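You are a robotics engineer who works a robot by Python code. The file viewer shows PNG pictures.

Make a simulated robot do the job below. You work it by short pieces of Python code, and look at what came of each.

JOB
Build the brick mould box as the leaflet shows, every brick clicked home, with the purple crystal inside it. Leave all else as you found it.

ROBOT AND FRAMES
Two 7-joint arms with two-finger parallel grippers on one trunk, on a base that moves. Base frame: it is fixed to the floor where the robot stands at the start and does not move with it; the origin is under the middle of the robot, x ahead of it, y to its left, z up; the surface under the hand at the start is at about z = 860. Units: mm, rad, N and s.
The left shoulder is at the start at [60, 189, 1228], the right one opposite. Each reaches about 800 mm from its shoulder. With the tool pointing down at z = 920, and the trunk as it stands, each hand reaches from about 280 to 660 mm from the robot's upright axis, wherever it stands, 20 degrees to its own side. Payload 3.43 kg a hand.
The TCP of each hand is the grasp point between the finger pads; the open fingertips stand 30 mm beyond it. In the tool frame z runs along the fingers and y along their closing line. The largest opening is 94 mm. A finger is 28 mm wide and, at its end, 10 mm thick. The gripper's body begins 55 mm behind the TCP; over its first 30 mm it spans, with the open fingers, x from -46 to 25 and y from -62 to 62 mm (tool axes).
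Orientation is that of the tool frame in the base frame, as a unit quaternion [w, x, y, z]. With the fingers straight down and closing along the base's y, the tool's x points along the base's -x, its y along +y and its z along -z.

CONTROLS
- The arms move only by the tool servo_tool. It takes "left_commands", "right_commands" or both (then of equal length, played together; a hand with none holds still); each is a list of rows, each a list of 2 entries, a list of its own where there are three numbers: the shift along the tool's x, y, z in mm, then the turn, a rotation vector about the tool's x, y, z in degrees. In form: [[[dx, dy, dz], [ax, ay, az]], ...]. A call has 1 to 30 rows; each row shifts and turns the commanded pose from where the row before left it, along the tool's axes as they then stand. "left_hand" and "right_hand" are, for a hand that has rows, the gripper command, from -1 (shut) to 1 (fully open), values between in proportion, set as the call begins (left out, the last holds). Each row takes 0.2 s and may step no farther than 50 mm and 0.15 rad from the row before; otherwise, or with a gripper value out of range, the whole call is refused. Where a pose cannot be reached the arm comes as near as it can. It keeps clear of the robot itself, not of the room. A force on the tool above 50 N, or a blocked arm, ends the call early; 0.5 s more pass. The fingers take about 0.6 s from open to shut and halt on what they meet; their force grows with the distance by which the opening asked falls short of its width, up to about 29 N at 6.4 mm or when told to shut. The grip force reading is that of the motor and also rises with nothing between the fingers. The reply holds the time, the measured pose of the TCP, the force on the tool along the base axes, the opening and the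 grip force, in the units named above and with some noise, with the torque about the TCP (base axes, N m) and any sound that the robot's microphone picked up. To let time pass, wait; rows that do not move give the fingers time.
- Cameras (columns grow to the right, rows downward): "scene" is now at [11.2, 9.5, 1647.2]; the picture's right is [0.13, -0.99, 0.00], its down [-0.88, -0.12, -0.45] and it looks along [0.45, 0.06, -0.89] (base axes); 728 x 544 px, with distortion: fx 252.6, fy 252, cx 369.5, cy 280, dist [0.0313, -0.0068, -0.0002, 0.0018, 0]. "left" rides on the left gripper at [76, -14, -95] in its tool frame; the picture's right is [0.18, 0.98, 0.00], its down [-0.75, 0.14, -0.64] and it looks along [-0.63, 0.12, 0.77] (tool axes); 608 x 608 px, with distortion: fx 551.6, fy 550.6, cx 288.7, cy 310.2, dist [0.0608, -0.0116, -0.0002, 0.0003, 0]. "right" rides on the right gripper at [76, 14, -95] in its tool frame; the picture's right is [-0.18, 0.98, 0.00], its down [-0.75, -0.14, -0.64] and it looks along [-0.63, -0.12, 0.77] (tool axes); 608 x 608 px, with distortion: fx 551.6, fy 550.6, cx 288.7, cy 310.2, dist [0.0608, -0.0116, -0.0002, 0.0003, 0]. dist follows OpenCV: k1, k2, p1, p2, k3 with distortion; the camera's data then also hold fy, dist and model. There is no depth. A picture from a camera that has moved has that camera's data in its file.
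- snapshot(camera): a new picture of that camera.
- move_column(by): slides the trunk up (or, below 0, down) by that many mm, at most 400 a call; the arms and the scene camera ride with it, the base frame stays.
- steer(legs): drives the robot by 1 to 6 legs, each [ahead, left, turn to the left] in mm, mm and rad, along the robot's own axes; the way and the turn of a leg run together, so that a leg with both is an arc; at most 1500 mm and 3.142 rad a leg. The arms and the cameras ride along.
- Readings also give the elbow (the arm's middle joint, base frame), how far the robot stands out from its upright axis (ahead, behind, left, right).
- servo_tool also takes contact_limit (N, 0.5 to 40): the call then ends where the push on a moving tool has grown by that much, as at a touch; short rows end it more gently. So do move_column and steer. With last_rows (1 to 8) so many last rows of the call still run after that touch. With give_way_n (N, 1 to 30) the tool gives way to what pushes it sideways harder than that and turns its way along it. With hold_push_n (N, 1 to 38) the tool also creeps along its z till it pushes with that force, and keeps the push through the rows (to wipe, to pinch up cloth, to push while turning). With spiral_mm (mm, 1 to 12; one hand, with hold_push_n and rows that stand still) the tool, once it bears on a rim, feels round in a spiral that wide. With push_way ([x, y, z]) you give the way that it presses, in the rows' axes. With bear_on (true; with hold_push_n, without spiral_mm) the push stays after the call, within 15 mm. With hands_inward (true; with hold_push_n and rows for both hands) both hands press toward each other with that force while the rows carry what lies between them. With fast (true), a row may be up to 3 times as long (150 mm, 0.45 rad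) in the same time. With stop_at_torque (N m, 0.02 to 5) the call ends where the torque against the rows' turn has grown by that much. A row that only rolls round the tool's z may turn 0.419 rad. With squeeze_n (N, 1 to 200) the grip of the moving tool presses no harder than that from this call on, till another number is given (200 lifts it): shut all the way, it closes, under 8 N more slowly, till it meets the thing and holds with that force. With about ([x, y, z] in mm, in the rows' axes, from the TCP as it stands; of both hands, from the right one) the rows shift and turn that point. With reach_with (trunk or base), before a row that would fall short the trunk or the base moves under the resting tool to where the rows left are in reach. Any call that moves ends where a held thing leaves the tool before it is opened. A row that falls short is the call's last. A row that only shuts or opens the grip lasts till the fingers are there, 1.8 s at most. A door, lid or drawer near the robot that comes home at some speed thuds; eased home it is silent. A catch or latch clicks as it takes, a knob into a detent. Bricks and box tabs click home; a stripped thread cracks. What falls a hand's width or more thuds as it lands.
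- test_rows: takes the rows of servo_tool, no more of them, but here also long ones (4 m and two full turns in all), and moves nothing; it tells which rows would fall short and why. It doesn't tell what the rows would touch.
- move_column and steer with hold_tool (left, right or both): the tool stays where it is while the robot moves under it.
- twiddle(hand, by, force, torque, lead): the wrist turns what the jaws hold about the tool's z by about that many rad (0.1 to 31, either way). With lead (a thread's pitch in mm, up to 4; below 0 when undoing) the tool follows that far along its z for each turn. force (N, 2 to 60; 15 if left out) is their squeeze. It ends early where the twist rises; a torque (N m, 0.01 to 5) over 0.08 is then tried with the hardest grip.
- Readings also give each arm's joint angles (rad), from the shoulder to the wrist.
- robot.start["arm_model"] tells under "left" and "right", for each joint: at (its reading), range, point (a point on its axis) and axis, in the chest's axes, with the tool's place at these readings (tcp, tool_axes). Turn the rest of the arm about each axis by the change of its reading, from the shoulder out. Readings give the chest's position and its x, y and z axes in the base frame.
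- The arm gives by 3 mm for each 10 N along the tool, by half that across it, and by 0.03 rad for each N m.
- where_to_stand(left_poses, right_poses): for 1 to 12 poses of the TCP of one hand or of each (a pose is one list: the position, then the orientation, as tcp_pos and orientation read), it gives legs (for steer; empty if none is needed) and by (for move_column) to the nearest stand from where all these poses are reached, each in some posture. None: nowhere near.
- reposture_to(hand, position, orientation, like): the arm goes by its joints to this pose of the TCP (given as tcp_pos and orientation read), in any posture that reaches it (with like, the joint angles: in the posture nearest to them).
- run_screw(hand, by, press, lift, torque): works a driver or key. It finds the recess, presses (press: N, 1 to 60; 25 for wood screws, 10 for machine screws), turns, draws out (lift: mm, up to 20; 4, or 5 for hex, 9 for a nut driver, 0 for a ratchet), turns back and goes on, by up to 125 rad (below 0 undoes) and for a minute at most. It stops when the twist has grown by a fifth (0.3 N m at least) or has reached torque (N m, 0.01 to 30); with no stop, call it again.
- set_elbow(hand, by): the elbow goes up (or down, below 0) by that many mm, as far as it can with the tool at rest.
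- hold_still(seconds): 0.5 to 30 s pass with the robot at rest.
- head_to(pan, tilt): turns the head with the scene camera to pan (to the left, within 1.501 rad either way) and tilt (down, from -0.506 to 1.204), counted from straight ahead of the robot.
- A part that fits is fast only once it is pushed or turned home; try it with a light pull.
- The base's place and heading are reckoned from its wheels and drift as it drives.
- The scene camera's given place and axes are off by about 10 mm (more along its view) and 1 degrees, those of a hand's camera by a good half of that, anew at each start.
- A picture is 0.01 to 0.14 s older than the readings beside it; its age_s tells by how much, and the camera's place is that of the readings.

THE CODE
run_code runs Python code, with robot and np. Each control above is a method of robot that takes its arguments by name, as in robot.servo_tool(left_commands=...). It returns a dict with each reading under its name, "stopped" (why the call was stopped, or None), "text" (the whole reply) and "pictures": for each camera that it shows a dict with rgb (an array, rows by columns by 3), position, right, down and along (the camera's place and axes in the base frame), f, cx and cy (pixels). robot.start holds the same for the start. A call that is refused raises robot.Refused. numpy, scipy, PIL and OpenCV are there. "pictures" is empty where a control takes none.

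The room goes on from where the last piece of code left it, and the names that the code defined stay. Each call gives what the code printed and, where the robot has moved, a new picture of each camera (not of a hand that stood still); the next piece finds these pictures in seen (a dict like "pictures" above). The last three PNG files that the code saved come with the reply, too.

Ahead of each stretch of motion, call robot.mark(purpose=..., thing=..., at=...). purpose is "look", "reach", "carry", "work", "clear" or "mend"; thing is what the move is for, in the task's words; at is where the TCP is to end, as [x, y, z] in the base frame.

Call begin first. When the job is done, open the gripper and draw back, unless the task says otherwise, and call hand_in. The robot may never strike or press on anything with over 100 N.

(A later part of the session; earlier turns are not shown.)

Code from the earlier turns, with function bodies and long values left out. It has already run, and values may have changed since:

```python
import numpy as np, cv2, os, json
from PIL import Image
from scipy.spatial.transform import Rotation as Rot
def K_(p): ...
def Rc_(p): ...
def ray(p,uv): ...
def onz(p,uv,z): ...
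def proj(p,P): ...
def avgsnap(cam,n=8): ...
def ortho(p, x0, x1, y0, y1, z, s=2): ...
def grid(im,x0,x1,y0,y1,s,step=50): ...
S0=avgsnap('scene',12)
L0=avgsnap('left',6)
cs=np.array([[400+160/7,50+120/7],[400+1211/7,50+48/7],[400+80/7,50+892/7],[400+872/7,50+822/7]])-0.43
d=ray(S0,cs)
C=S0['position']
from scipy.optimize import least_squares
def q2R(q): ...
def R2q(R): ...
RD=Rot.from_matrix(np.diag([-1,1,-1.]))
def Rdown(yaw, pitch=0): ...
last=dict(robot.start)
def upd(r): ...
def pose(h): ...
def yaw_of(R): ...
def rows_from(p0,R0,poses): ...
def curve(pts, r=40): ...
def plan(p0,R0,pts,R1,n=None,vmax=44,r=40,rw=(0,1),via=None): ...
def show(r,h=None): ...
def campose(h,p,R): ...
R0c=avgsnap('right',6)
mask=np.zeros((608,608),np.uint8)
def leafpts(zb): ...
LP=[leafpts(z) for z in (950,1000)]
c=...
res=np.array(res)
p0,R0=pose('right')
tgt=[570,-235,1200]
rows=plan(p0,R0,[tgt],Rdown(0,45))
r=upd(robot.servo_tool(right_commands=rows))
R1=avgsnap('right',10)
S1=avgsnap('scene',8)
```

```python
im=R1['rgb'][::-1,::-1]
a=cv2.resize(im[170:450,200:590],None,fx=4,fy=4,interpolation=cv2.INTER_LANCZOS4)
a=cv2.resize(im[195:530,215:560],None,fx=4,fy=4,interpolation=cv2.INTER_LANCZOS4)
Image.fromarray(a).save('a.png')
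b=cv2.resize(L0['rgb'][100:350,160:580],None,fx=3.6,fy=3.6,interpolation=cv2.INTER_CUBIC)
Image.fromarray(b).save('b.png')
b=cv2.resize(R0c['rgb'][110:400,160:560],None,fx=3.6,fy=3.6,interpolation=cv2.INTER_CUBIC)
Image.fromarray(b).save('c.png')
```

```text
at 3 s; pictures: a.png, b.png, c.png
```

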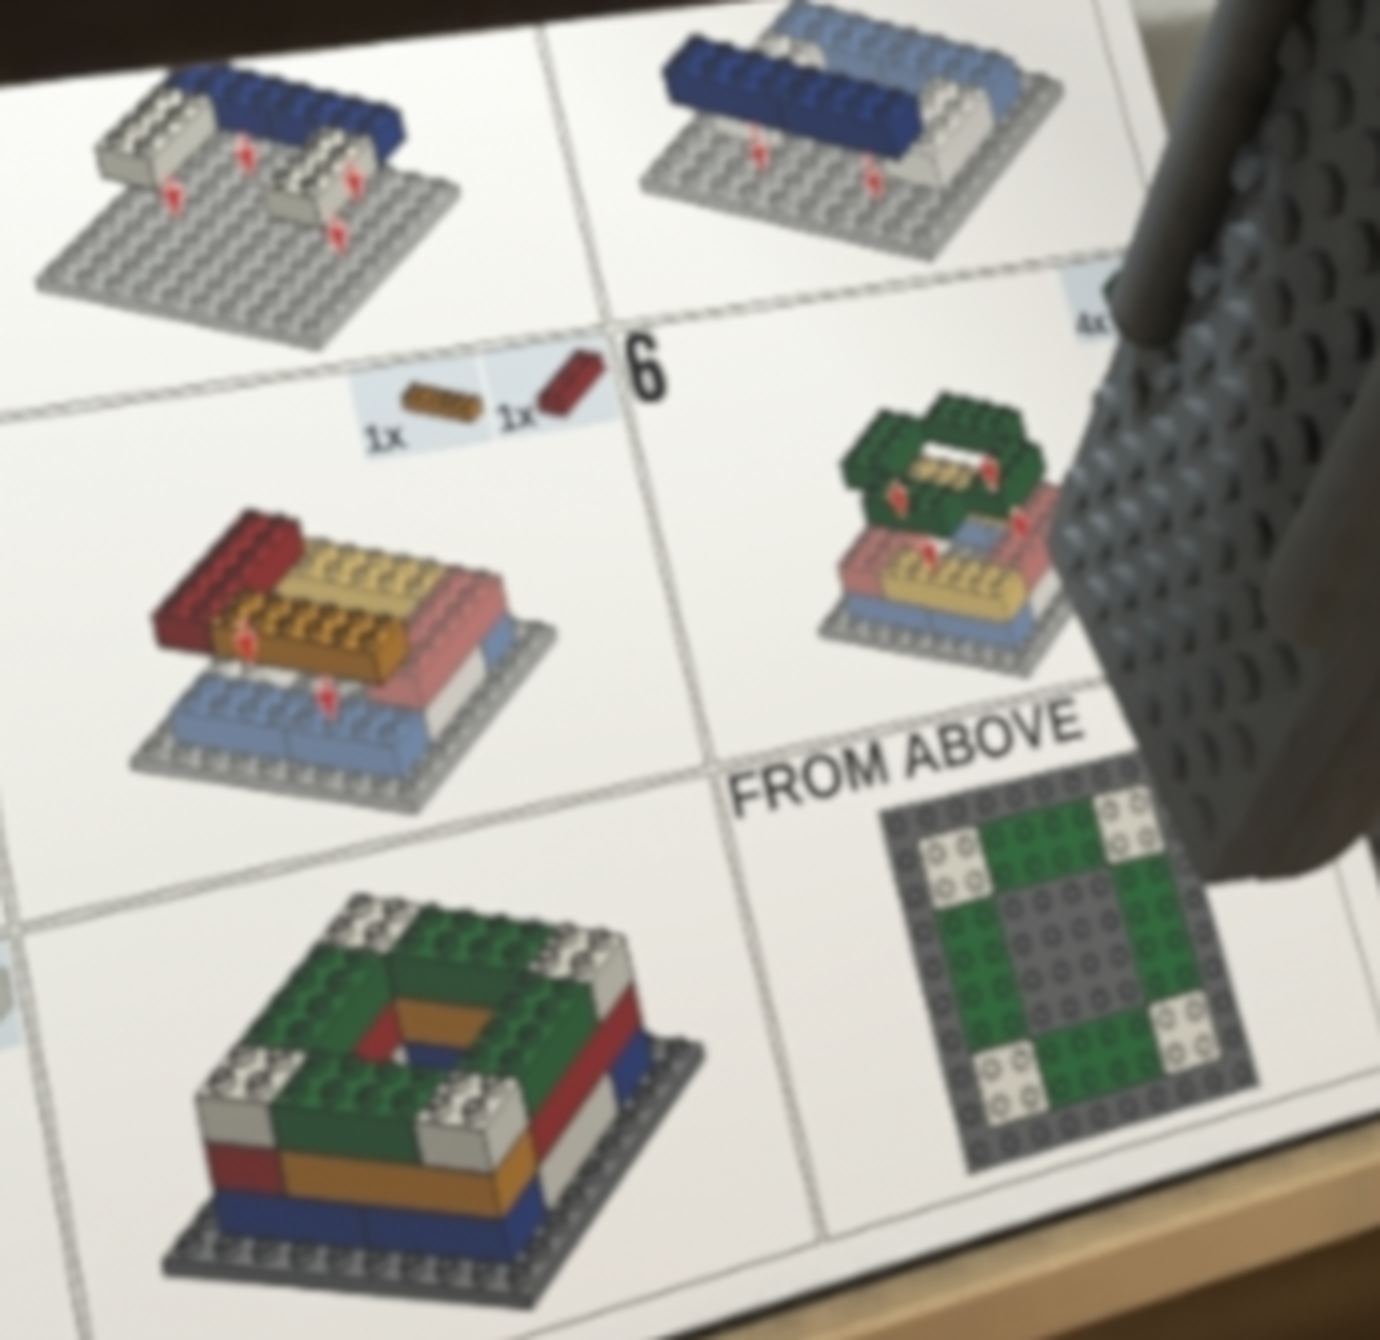

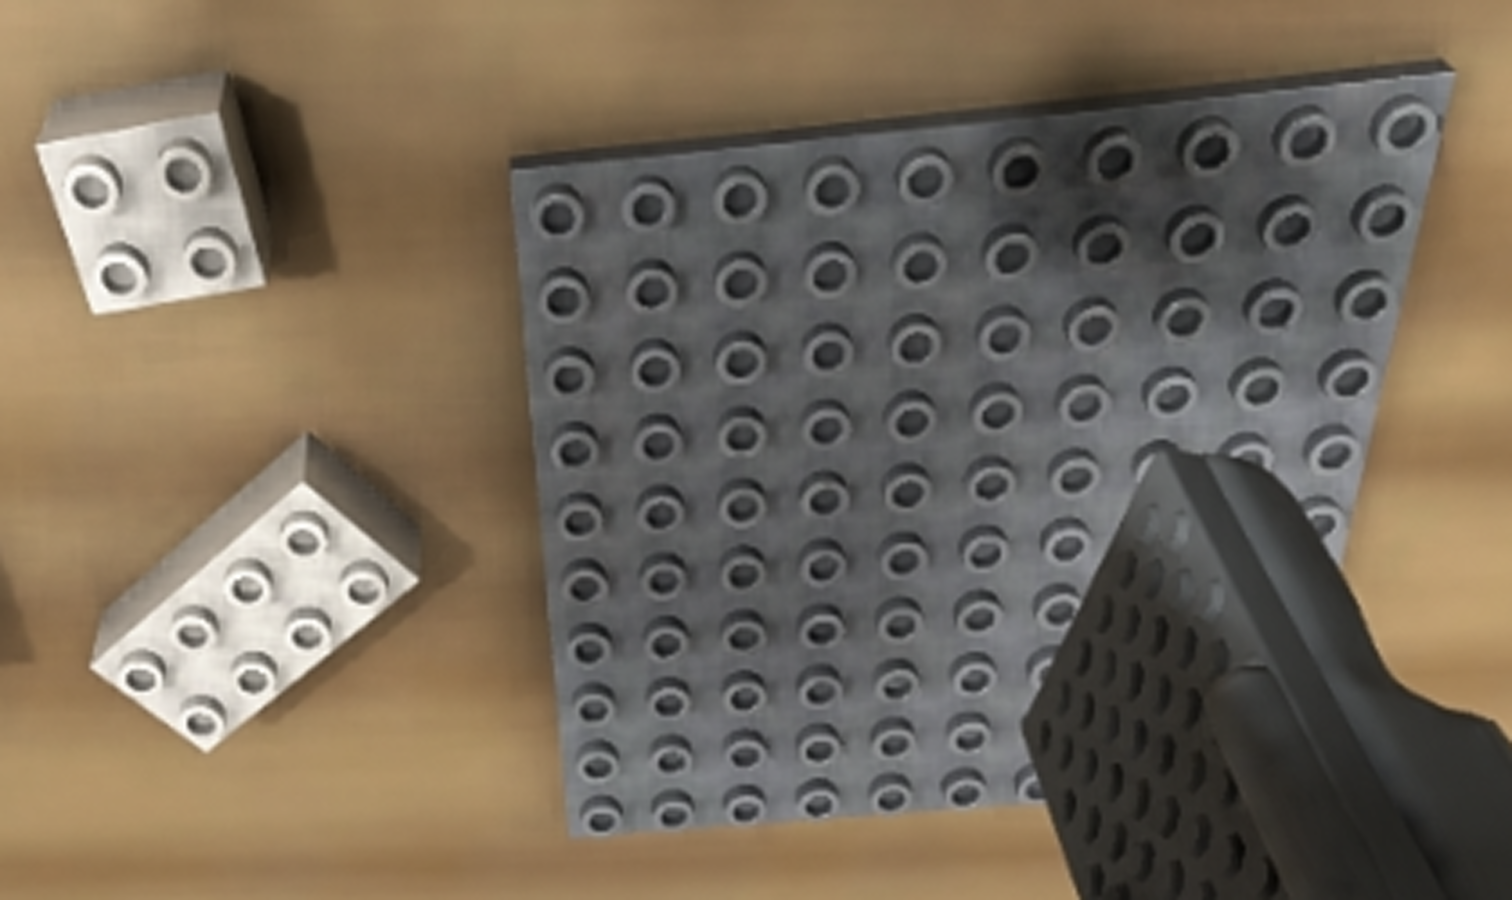

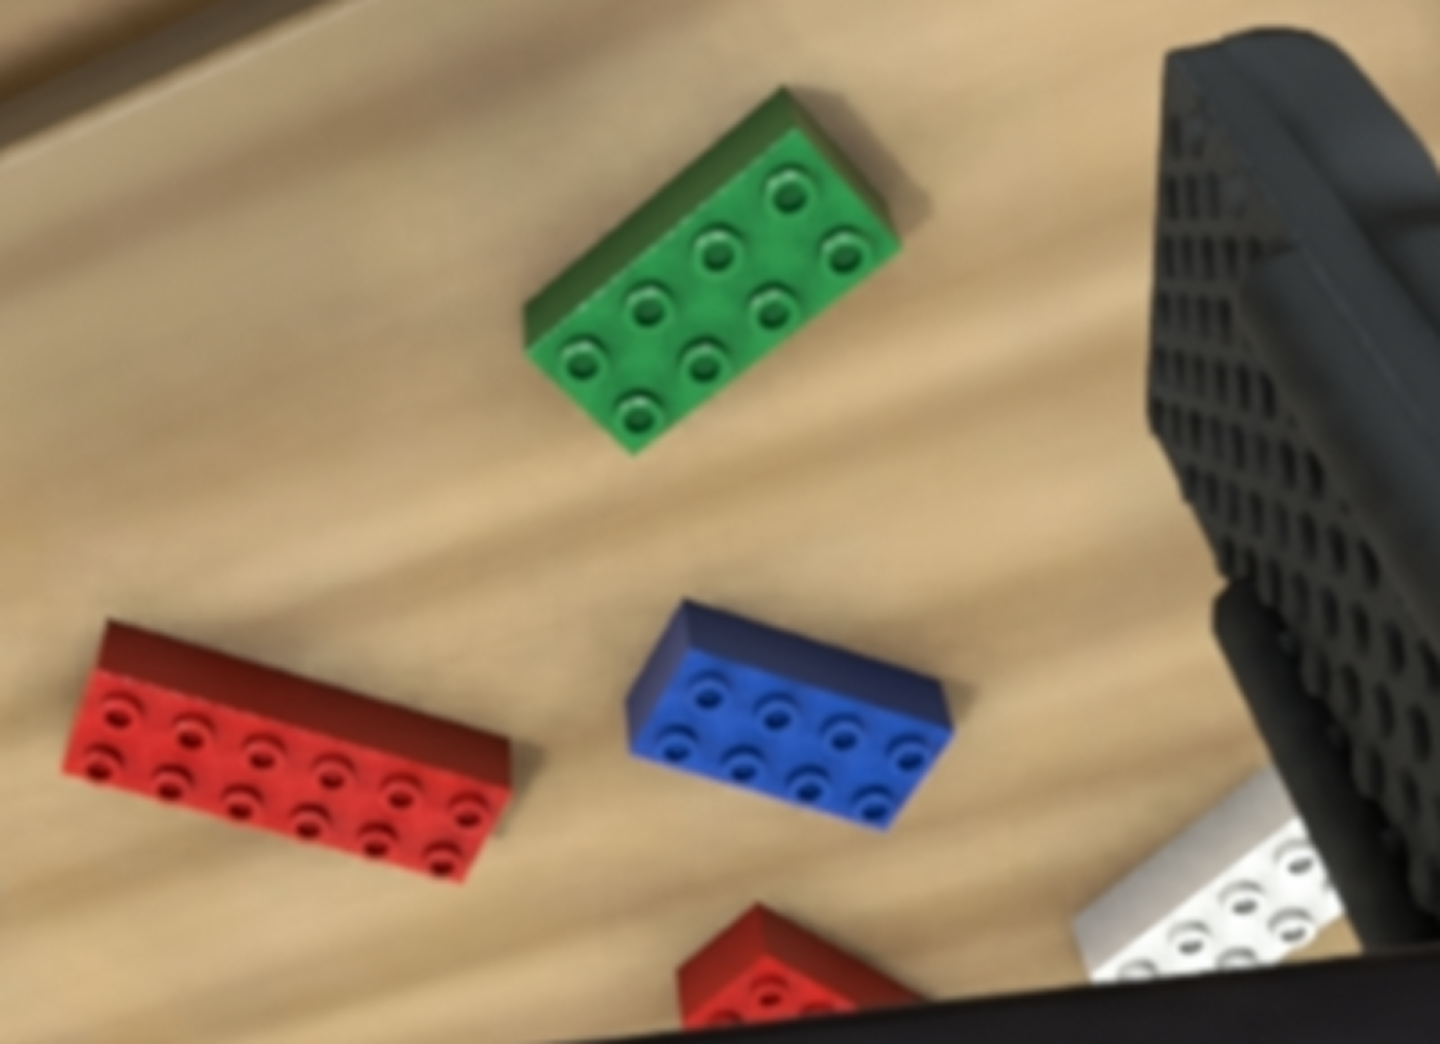

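```python
from scipy.ndimage import map_coordinates, gaussian_filter
PIT=16.0; BH=19.2; SH=4.5; RI=3.1; RO=4.7; GAP=0.1
def T_(R,p): M=np.eye(4); M[:3,:3]=R.as_matrix() if hasattr(R,'as_matrix') else R; M[:3,3]=p; return M
def X2T(x): return T_(Rot.from_rotvec(x[3:6]),x[:3])
def T2X(T): return np.r_[T[:3,3],Rot.from_matrix(T[:3,:3]).as_rotvec()]
def Txy(x,y,z,yaw): return T_(Rot.from_euler('z',yaw,degrees=True),[x,y,z])
def ap(T,P): return np.asarray(P,float)@T[:3,:3].T+T[:3,3]
inv=np.linalg.inv
def camT(p): return T_(Rc_(p),p['position'])
def pc(p,c):
    x=c[:,0]/c[:,2]; y=c[:,1]/c[:,2]; k1,k2,p1,p2,k3=p['dist']; r2=x*x+y*y; f=1+k1*r2+k2*r2*r2
    xd=x*f+2*p1*x*y+p2*(r2+2*x*x); yd=y*f+p1*(r2+2*y*y)+2*p2*x*y
    return np.c_[p['f']*xd+p['cx'],p['fy']*yd+p['cy']]
def studs(nx,ny): return np.array([[(i-(nx-1)/2)*PIT,(j-(ny-1)/2)*PIT] for i in range(nx) for j in range(ny)])
def feats(nx,ny,h,eye,sel=None,outline=True,na=16):
    # object frame: origin in the middle of the top face. kinds: 0 inner ring, 1 outer ring, 2 top outline, 3 bottom/vertical
    P=[];Tn=[];kd=[];gid=[]
    a=np.arange(na)*2*np.pi/na
    for g,(x,y) in enumerate(studs(nx,ny)):
        if sel is not None and not sel(x,y): continue
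        for k,r in((0,RI),(1,RO)):
            P.append(np.c_[x+r*np.cos(a),y+r*np.sin(a),np.full(na,SH)]); Tn.append(np.c_[np.cos(a),np.sin(a),0*a]); kd+=[k]*na; gid+=[g]*na
    if outline:
        hx,hy=nx*PIT/2-GAP,ny*PIT/2-GAP
        for nrm,half,ln in(((1,0),hx,hy),((-1,0),hx,hy),((0,1),hy,hx),((0,-1),hy,hx)):
            nrm=np.array(nrm+(0,),float); t=np.array([-nrm[1],nrm[0],0]); s=np.arange(-ln+1.5,ln-1.4,1.5)
            P.append(nrm*half+s[:,None]*t); Tn.append(np.tile(nrm,(len(s),1))); kd+=[2]*len(s); gid+=[-1]*len(s)
            if h>0 and eye@nrm>half+0.25*abs(eye[2]):
                P.append(nrm*half+s[:,None]*t+[0,0,-h]); Tn.append(np.tile(nrm,(len(s),1))); kd+=[3]*len(s); gid+=[-1]*len(s)
    P=np.vstack(P); N=np.vstack(Tn); kd=np.array(kd); gid=np.array(gid)
    # drop outline points hidden by the studs
    if outline:
        keep=np.ones(len(P),bool); S=studs(nx,ny); o=np.where(kd==2)[0]
        for z in (1.5,3,SH):
            q=P[o]+(eye-P[o])*(z/(eye[2]-0))
            keep[o]&=np.linalg.norm(q[:,None,:2]-S[None],axis=2).min(1)>RO+0.7
        P,N,kd,gid=P[keep],N[keep],kd[keep],gid[keep]
    return P,N,kd,gid
def hidden(eye,P,boxes):
    # boxes: (T, lo, hi) in the frame of P
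    out=np.zeros(len(P),bool)
    for Tb,lo,hi in boxes:
        Ti=inv(Tb); o=ap(Ti,P); e=ap(Ti,eye[None])[0]; dd=e-o; dd[np.abs(dd)<1e-9]=1e-9
        t1=(np.array(lo)-o)/dd; t2=(np.array(hi)-o)/dd
        tn=np.minimum(t1,t2).max(1); tf=np.maximum(t1,t2).min(1)
        out|=(tn<tf)&(tf>0.004)&(tn<1)
    return out
def edges(p,img,Tco,F,rng,msk=None):
    P,N,kd,gid=F
    uv=pc(p,ap(Tco,P)); tg=np.cross([0,0,1.],N); t2=pc(p,ap(Tco,P+0.1*tg))-uv; n2=pc(p,ap(Tco,P+0.1*N))-uv
    t2/=np.linalg.norm(t2,axis=1)[:,None]; n=np.c_[-t2[:,1],t2[:,0]]; n*=np.sign((n*n2).sum(1))[:,None]
    ok=(uv>rng+2).all(1)&(uv[:,0]<img.shape[1]-rng-3)&(uv[:,1]<img.shape[0]-rng-3)
    if msk is not None:
        ii=np.clip(uv.round().astype(int),0,607); ok&=msk[ii[:,1],ii[:,0]]==0
    s=np.arange(-rng-0.5,rng+0.51,0.25); X=uv[:,None]+s[None,:,None]*n[:,None]
    pr=np.stack([map_coordinates(img[...,c],[X[...,1],X[...,0]],order=1,mode='nearest') for c in range(3)],-1)
    g=pr[:,4:]-pr[:,:-4]; s=s[2:-2]; gl=g.sum(-1)/1.732; gm=np.linalg.norm(g,axis=-1)
    G=np.where((kd==0)[:,None],gl,np.where((kd==1)[:,None],-gl,gm))
    pk=np.zeros_like(G,bool); pk[:,1:-1]=(G[:,1:-1]>=G[:,:-2])&(G[:,1:-1]>G[:,2:])
    sc=np.where(pk,G*np.exp(-0.5*(s/(0.8*rng))**2),-1); b=sc.argmax(1); i=np.arange(len(b)); b=np.clip(b,1,len(s)-2)
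    y0,y1,y2=G[i,b-1],G[i,b],G[i,b+1]; off=s[b]+0.25*0.5*(y0-y2)/np.minimum(y0-2*y1+y2,-1e-6)
    ok&=(sc[i,b]>0)&(y1>2.5)
    w=np.clip(y1/12,0,1)
    return ok,uv+np.clip(off,-rng,rng)[:,None]*n,n,w
def prep(p): return np.stack([gaussian_filter(p['rgb'][...,c].astype(float),0.6) for c in range(3)],-1)
def fit(p,Tco,dims,free=(0,1,2,3,4,5),sel=None,outline=True,boxes=(),msk=None,rngs=(5,3,2,1.5),kinds=(0,1,2,3)):
    # Tco: object in camera frame; steps are taken in the object's frame
    img=p.setdefault('img',prep(p)); free=list(free)
    for rng in rngs:
        eye=inv(Tco)[:3,3]; F=feats(*dims,eye,sel,outline)
        v=np.isin(F[2],kinds)&~hidden(eye,F[0],boxes); F=tuple(a[v] for a in F)
        ok,tg,n,w=edges(p,img,Tco,F,rng,msk); P=F[0][ok]; tg=tg[ok]; n=n[ok]; w=w[ok]; kd=F[2][ok]
        def res(z):
            x=np.zeros(6); x[free]=z[:len(free)]; x[3:]*=0.02
            b=np.r_[z[len(free):],0,0][kd]
            return np.r_[w*(((pc(p,ap(Tco@X2T(x),P))-tg)*n).sum(1)+b),z[len(free):]*0.5]
        o=least_squares(res,np.zeros(len(free)+2),loss='cauchy',f_scale=max(0.3,rng/6))
        x=np.zeros(6); x[free]=o.x[:len(free)]; x[3:]*=0.02; Tco=Tco@X2T(x)
    rr=o.fun[:-2]/w
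    info=dict(P=P,tg=tg,n=n,w=w,kd=kd,rr=rr,bias=o.x[-2:],med=np.median(np.abs(rr)),inl=(np.abs(rr)<0.7).sum()/max(1,len(ok)),N=len(rr))
    return Tco,info
def overlay(p,items,fn,sc=3,pad=25,box=None):
    pts=[pc(p,ap(T,i['P'])) for T,i in items]; al=np.vstack(pts)
    x0,y0=np.maximum(al.min(0)-pad,0).astype(int); x1,y1=np.minimum(al.max(0)+pad,607).astype(int)
    if box: x0,y0,x1,y1=box
    sc=min(sc,1400/(x1-x0),1100/(y1-y0))
    im=cv2.resize(p['rgb'][y0:y1,x0:x1],None,fx=sc,fy=sc,interpolation=cv2.INTER_CUBIC)
    for (T,i),uv in zip(items,pts):
        for q,r in zip((uv-[x0,y0]+0.5)*sc-0.5,i['rr']): cv2.circle(im,(int(round(q[0])),int(round(q[1]))),1,(0,255,255) if abs(r)<0.7 else (255,0,255),-1)
    Image.fromarray(im).save(fn)
def desc(T):
    e=Rot.from_matrix(T[:3,:3]).as_euler('ZYX',degrees=True); return '%s yaw %.2f tilt %.2f %.2f'%(T[:3,3].round(2),*e)
mL=np.zeros((608,608),np.uint8)
cv2.fillPoly(mL,[np.array([[0,205],[40,205],[75,150],[122,155],[122,250],[70,420],[0,420]]),np.array([[480,218],[520,225],[560,285],[608,300],[608,490],[490,470],[438,300]]),np.array([[0,402],[608,472],[608,608],[0,608]])],1)
obj=np.array([[-72,-72,SH],[-72,72,SH],[72,-72,SH],[72,8,SH],[8,72,SH],[-8,-8,SH]],float)
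uv=np.array([[560,215],[1402,128],[600,820],[965,790],[1330,452],[910,420]])/3.6+[160,100]-0.36
obj=np.array([[-72,-72,SH],[-72,72,SH],[72,-72,SH],[72,8,SH],[-8,72,SH],[-24,-8,SH]],float)
ok,rv,tv=cv2.solvePnP(obj,uv,K_(L0),L0['dist'],flags=cv2.SOLVEPNP_IPPE)
Tco=X2T(np.r_[tv.ravel(),rv.ravel()]); print(desc(camT(L0)@Tco))
Tco,i=fit(L0,Tco,(10,10,0),outline=False,msk=mL,rngs=(2,1.5,1.5)); print(desc(camT(L0)@Tco),i['bias'],i['med'],i['inl'],i['N'])
Tco2,i2=fit(L0,Tco,(10,10,3.2),msk=mL,rngs=(2,1.5,1.5)); print(desc(camT(L0)@Tco2),i2['bias'],i2['med'],i2['inl'],[np.median(i2['rr'][i2['kd']==k]).round(2) for k in range(4)])
overlay(L0,[(Tco2,i2)],'a.png',5)
```

```text
[528.69 303.97 868.22] yaw 97.04 tilt 32.95 168.46
[529.37 304.46 867.26] yaw 96.48 tilt 33.49 167.97 [0.04 0.07] 0.6331665062660448 0.159375 938
[528.91 303.85 868.6 ] yaw 96.27 tilt 33.80 168.09 [0.03 0.13] 0.6173033249204793 0.17793030623020065 [np.float64(0.02), np.float64(0.04), np.float64(0.0), np.float64(-0.12)]
at 3 s; pictures: a.png
```

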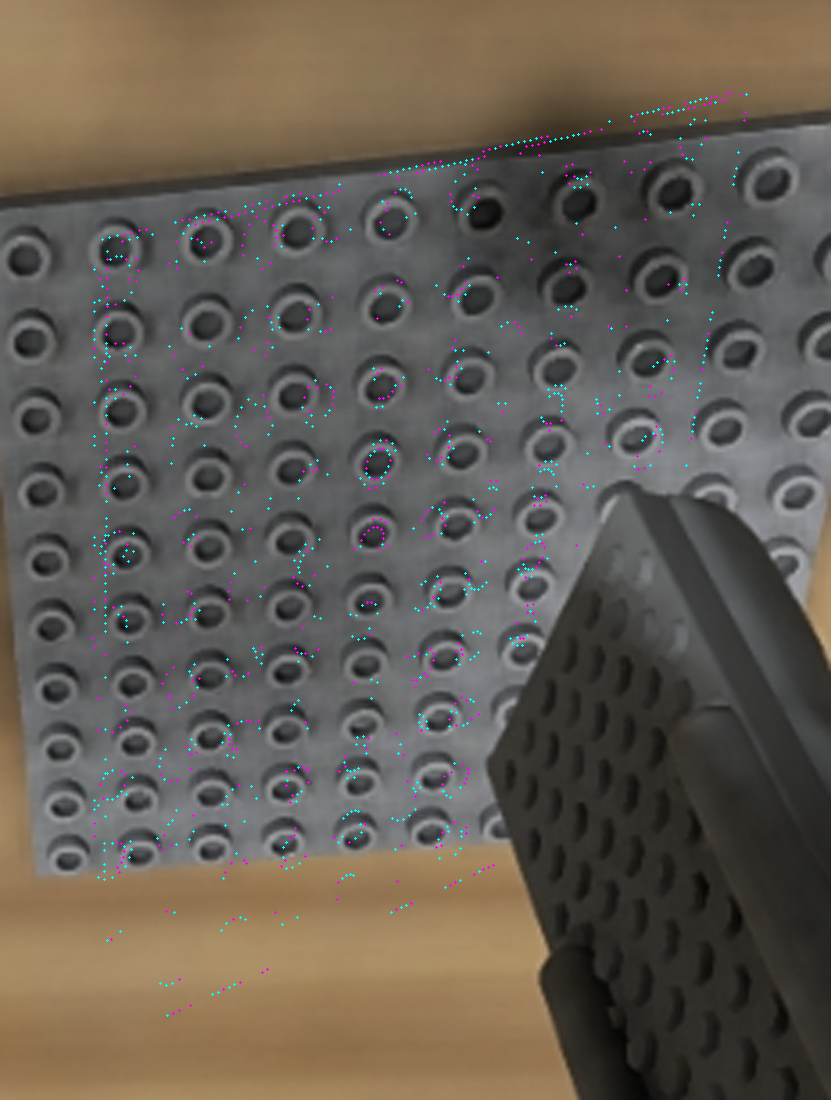

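```python
W=onz(L0,uv,865); print(W)
def rigid2(A,B):
    a=A[:,:2]-A[:,:2].mean(0); b=B[:,:2]-B[:,:2].mean(0)
    yaw=np.arctan2((a[:,0]*b[:,1]-a[:,1]*b[:,0]).sum(),(a*b).sum()); c,s=np.cos(yaw),np.sin(yaw)
    t=B[:,:2].mean(0)-np.array([[c,-s],[s,c]])@A[:,:2].mean(0); return t,np.degrees(yaw)
t,yw=rigid2(obj,W); Tco=inv(camT(L0))@Txy(*t,865-SH,yw)
o=least_squares(lambda x:(pc(L0,ap(Tco@X2T(x),obj))-uv).ravel(),np.zeros(6)); Tco=Tco@X2T(o.x); print(o.fun)
Tco,i=fit(L0,Tco,(10,10,0),outline=False,msk=mL,rngs=(2,1.5,1.5)); print(desc(camT(L0)@Tco),i['bias'],i['med'],i['inl'],i['N'])
Tco2,i2=fit(L0,Tco,(10,10,3.2),msk=mL,rngs=(2,1.5,1.5)); print(desc(camT(L0)@Tco2),i2['bias'],i2['med'],i2['inl'],[np.median(i2['rr'][i2['kd']==k]).round(2) for k in range(4)])
overlay(L0,[(Tco2,i2)],'a.png',5)
```

```text
[[479.18 214.92 865.  ]
 [438.99 352.09 865.  ]
 [617.39 254.34 865.  ]
 [594.03 331.09 865.  ]
 [500.08 369.64 865.  ]
 [507.43 289.06 865.  ]]
[-0.18  0.14  0.01 -0.01  0.33 -0.14 -0.49  0.32  0.03 -0.06  0.3  -0.23]
[528.3  303.62 861.1 ] yaw 16.24 tilt 0.22 -0.12 [-0.33 -0.1 ] 0.15042845783343844 0.763125 2470
[528.39 303.68 860.97] yaw 16.24 tilt 0.21 -0.11 [-0.33 -0.1 ] 0.16473085844600222 0.74380615300844 [np.float64(-0.01), np.float64(-0.01), np.float64(0.2), np.float64(-1.2)]
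at 3 s; pictures: a.png
```

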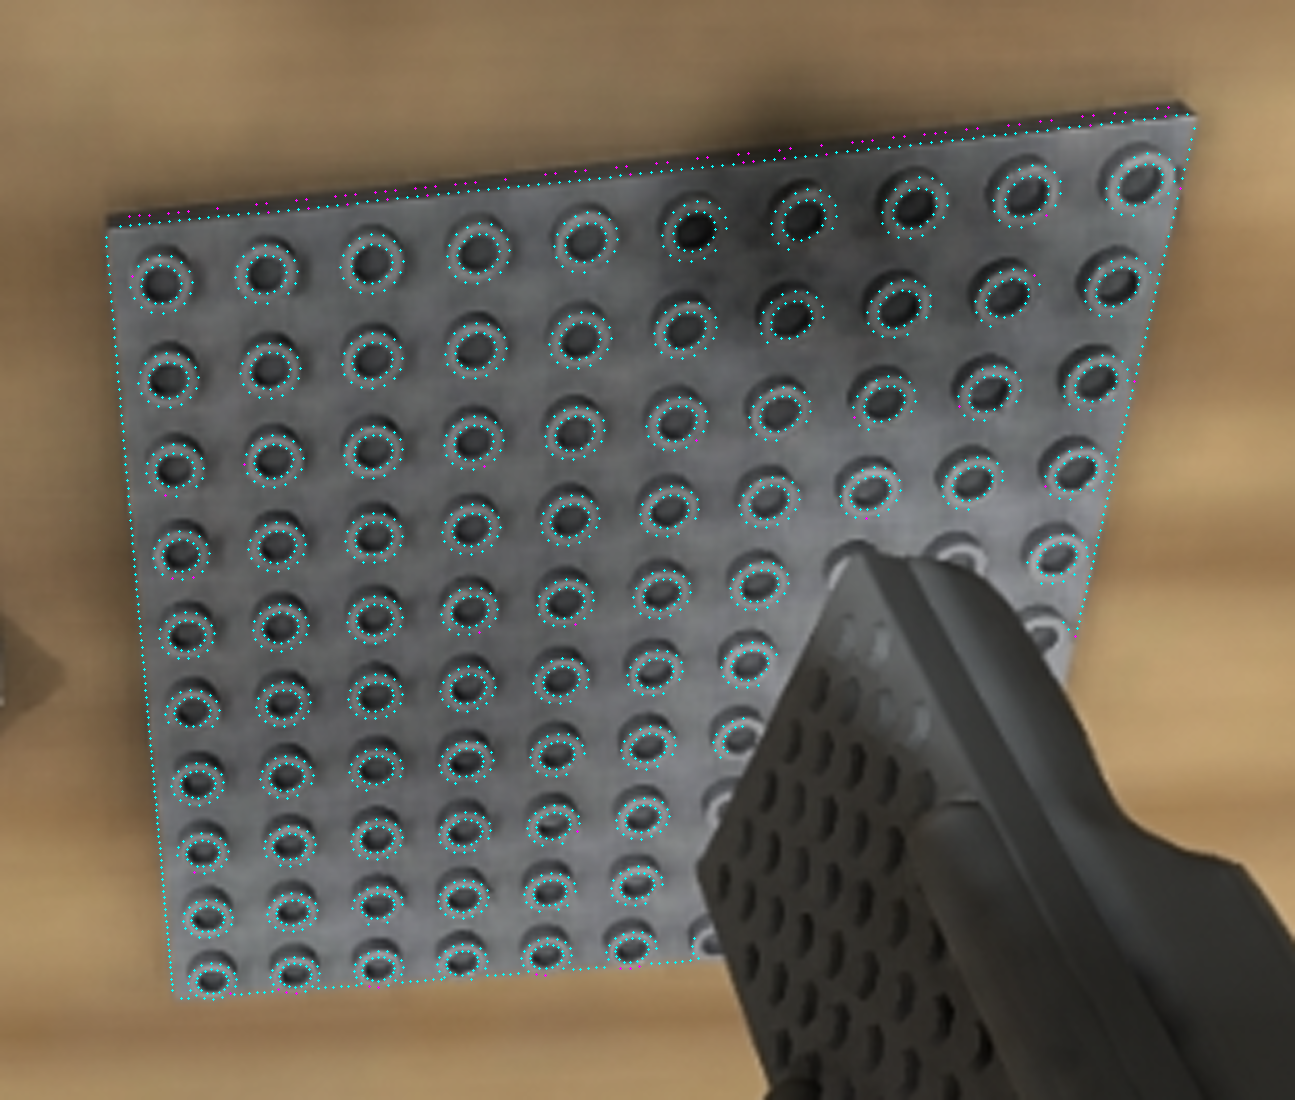

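```python
RI=2.95
def coarse(p,Tco,dims,rad=14,yr=8,msk=None,sel=None,ys=2):
    # search shift and yaw in the object's plane with a ring filter
    nx,ny,_=dims; S=studs(nx,ny)
    if sel is not None: S=np.array([s for s in S if sel(*s)])
    h=np.abs(S).max()*1.15+rad+14; s=2
    g=np.arange(-h,h,1/s); X,Y=np.meshgrid(g,g,indexing='ij')
    c=ap(Tco,np.c_[X.ravel(),Y.ravel(),np.full(X.size,SH)]); uv=pc(p,c).reshape(*X.shape,2).astype(np.float32)
    gray=np.log(p['rgb'].astype(np.float32).mean(2)+15)
    o=cv2.remap(gray,uv[...,0],uv[...,1],cv2.INTER_LINEAR,borderMode=cv2.BORDER_REPLICATE)
    k=np.arange(-6,6.01,1/s); rr=np.hypot(*np.meshgrid(k,k))
    a=((rr>3.2)&(rr<4.5)).astype(np.float32); b=((rr>1.2)&(rr<2.6)).astype(np.float32)
    resp=cv2.filter2D(o,-1,a/a.sum()-b/b.sum())
    sd=np.sqrt(np.maximum(cv2.filter2D(o*o,-1,a/a.sum())-cv2.filter2D(o,-1,a/a.sum())**2,0))
    resp=np.clip(resp-0.7*sd,-0.03,0.2)
    bad=np.zeros((608,608),np.uint8) if msk is None else msk
    resp[cv2.remap(bad,uv[...,0],uv[...,1],cv2.INTER_NEAREST,borderValue=1)>0]=0
    resp=gaussian_filter(resp,1.2)
    sh=np.arange(-rad,rad+.01,0.5); DX,DY=np.meshgrid(sh,sh,indexing='ij'); best=(-9,)
    for yw in np.arange(-yr,yr+.01,ys):
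        Sr=ap(Txy(0,0,0,yw),np.c_[S,0*S[:,0]])
        sc=sum(map_coordinates(resp,[(DX+a+h)*s,(DY+b+h)*s],order=1) for a,b,_ in Sr)/len(S)
        j=np.unravel_index(sc.argmax(),sc.shape)
        if sc[j]>best[0]: best=(sc[j],DX[j],DY[j],yw)
    return Tco@Txy(best[1],best[2],0,best[3]),best
# bricks: centre x, y, yaw of the long side, studs along it (from the scene picture)
BR={'blueA':(293,335,10,4),'blueB':(361,150,-147,4),'blueC':(537,-91,-120,4),'blueD':(692,-196,-52,4),
'whiteA':(560,182,-45,4),'whiteB':(611,7,-45,4),
'redA':(645,-78,-137,6),'redB':(528,-200,-120,6),'yelA':(608,-398,-90,6),'yelB':(667,-312,-84,6),
'greenA':(359,240,-130,4),'greenB':(580,92,-75,4),'greenC':(427,-99,-57,4),'greenD':(473,-375,-78,4),
'sqA':(378,323,8,2),'sqB':(480,155,18,2),'sqC':(530,-470,-38,2),'sqD':(550,-314,-6,2)}
def tryb(p,name,msk,off,z=875):
    x,y,yw,n=BR[name]; Tco=inv(camT(p))@Txy(x+off[0],y+off[1],z,yw)
    Tco,b=coarse(p,Tco,(n,2,BH),msk=msk,yr=12)
    Tco,i=fit(p,Tco,(n,2,BH),free=(0,1,2,5),msk=msk,rngs=(2.5,2,1.5),kinds=(0,1,2))
    T3,i3=fit(p,Tco,(n,2,BH),free=(0,1,2,5),msk=msk,rngs=(2.5,))
    print(name,np.round(b,2),desc(camT(p)@Tco),i['bias'],round(i['med'],2),round(i['inl'],2),[float(np.median(i3['rr'][i3['kd']==k]).round(2)) for k in range(4) if (i3['kd']==k).any()])
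    return T3,i3
it=[tryb(L0,n,mL,(12,-4)) for n in['whiteA','sqB','sqA']]
overlay(L0,it,'a.png',4)
it=[tryb(R0c,n,mask,(0,-10)) for n in['greenC','blueC','redB']]
overlay(R0c,it,'b.png',5)
```

```text
whiteA [ 0.17  4.   -5.5  10.  ] [571.84 171.51 872.98] yaw -35.48 tilt 0.00 0.00 [-0.14  0.05] 0.14 0.92 [-0.01, 0.01, 0.0, 0.28]
sqB [ 0.17 -5.5  -5.    2.  ] [489.05 144.95 872.53] yaw 21.24 tilt 0.00 0.00 [ 0.   -0.11] 0.16 0.95 [-0.01, -0.03, -0.0, 0.55]
sqA [ 0.17 -0.5  -4.    0.  ] [390.35 316.17 872.41] yaw 7.97 tilt 0.00 0.00 [ 0.02 -0.22] 0.2 0.99 [-0.02, 0.01, -0.03, 0.29]
greenC [0.18 1.   0.5  0.  ] [ 427.83 -109.34  874.15] yaw -57.08 tilt 0.00 0.00 [-0.19  0.05] 0.15 0.92 [-0.02, -0.06, -0.01, 0.73]
blueC [ 0.19  1.5   1.5  -2.  ] [ 536.45 -103.19  875.9 ] yaw -121.86 tilt 0.00 0.00 [-0.61  0.45] 0.21 0.8 [0.0, -0.01, -0.16, 0.31]
redB [ 0.19  3.5   2.   -2.  ] [ 527.8  -213.97  875.2 ] yaw -121.98 tilt 0.00 0.00 [-0.62  0.38] 0.23 0.79 [0.02, 0.02, -0.1, 0.5]
at 3 s; pictures: a.png, b.png
```

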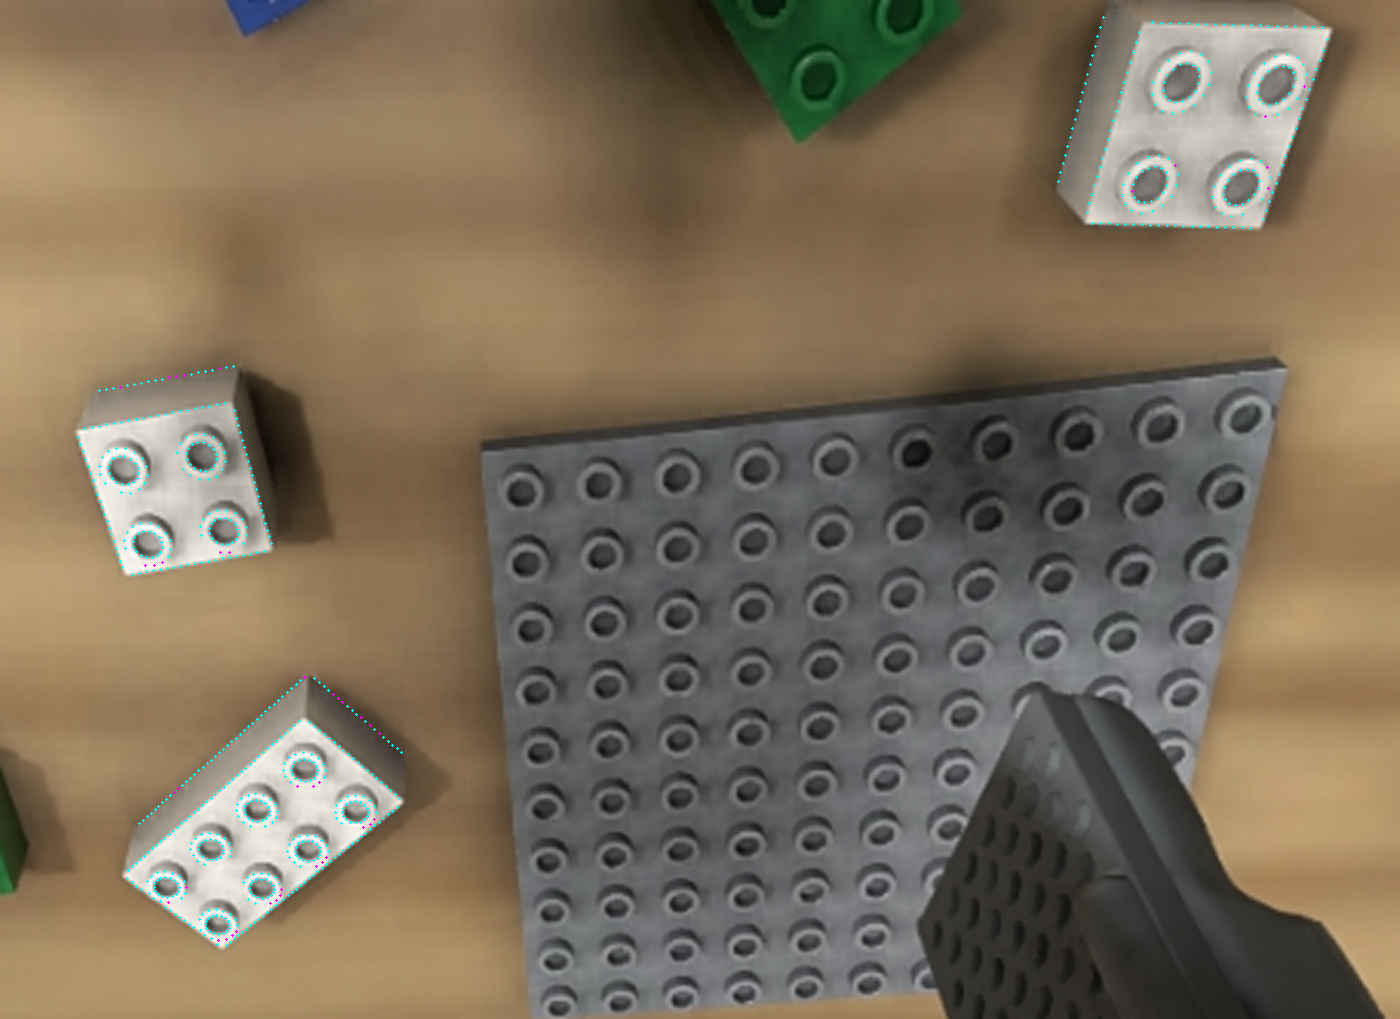

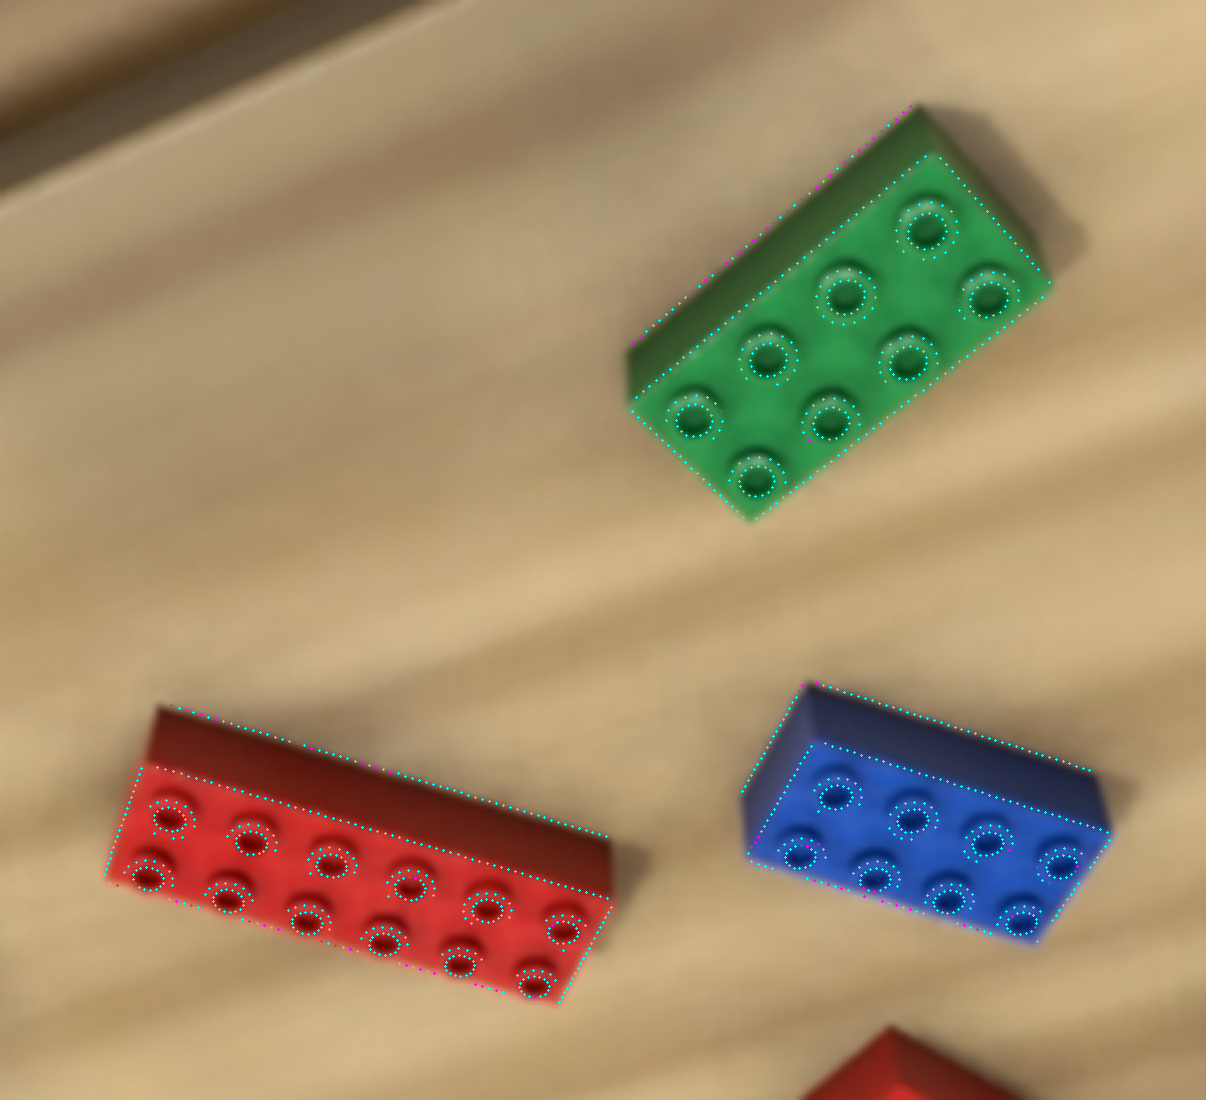

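```python
def test1(h,p,R):
    p0,R0=pose(h); rows=rows_from(p0,R0,[(np.array(p,float),R)])
    return robot.test_rows(**{h+'_commands':rows})['text']
for d_ in [555,565,572,580,590]:
    print(d_,test1('left',[60+d_,189,895],Rdown(0)))
for p in [[300,330,893],[400,-50,893],[350,-120,893]]:
    print(p,test1('left',p,Rdown(10)))
for p in [[300,200,893],[250,250,893],[400,150,893]]:
    print(p,test1('right',p,Rdown(30)))
print(robot.where_to_stand(right_poses=[[600,300,898]+R2q(Rdown(16)),[608,-410,893]+R2q(Rdown(16)),[667,-325,893]+R2q(Rdown(16))]))
```

```text
555 every row is in reach
565 left hand would fall short: row 1 (row 1: joint 6 at its end (1 is at the shoulder); short by 3.0 mm and 0.0 rad; another posture of the arm reaches the last pose; with reach_with the robot looks for a place from which the rows are in reach)
572 left hand would fall short: row 1 (row 1: joint 6 at its end (1 is at the shoulder); short by 10.0 mm and 0.0 rad; no clear posture reaches the last pose from here; it does with the base 100.0 mm ahead and 0.0 to the left; it does with the tool turned by [0.192, -0.192, 0.0] rad about the base axes; with reach_with the robot looks for a place from which the rows are in reach)
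580 left hand would fall short: row 1 (row 1: joint 6 at its end (1 is at the shoulder); short by 22.0 mm and 0.0 rad; no clear posture reaches the last pose from here; it does with the base 100.0 mm ahead and 0.0 to the left; it does with the tool turned by [0.0, -0.262, 0.0] rad about the base axes; with reach_with the robot looks for a place from which the rows are in reach)
590 left hand would fall short: row 1 (row 1: joint 6 at its end (1 is at the shoulder); short by 35.0 mm and 0.0 rad; no clear posture reaches the last pose from here; it does with the base 100.0 mm ahead and 0.0 to the left; it does with the tool turned by [0.367, -0.367, 0.0] rad about the base axes; with reach_with the robot looks for a place from which the rows are in reach)
[300, 330, 893] every row is in reach
[400, -50, 893] every row is in reach
[350, -120, 893] every row is in reach
[300, 200, 893] every row is in reach
[250, 250, 893] every row is in reach
[400, 150, 893] right hand would fall short: row 1 (row 1: the arm would meet the other arm; short by 89.0 mm and 0.157 rad; the last pose is in reach with the trunk moved by 100.0 mm; with reach_with the robot looks for a place from which the rows are in reach)
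{'stopped': None, 'text': 'legs: None\nby: None', 'legs': None, 'by': None, 'pictures': {}}
at 3 s; pictures: scene
```

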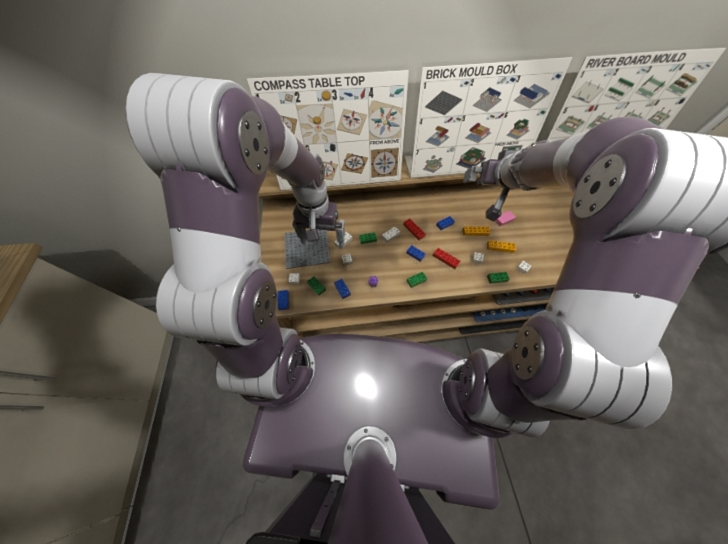

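```python
Image.fromarray(cv2.resize(R0c['rgb'][0:260,0:520],None,fx=2.8,fy=2.8,interpolation=cv2.INTER_CUBIC)).save('a.png')
a=S1['rgb'][280:380,230:600].astype(float); a=(255*(a/255)**0.65).astype(np.uint8)
Image.fromarray(cv2.resize(a,None,fx=4,fy=4,interpolation=cv2.INTER_CUBIC)).save('b.png')
a=(255*(S1['rgb'][270:544,130:620]/255)**0.55).astype(np.uint8)
Image.fromarray(cv2.resize(a,None,fx=3,fy=3,interpolation=cv2.INTER_CUBIC)).save('c.png')
```

```text
at 3 s; pictures: a.png, b.png, c.png
```

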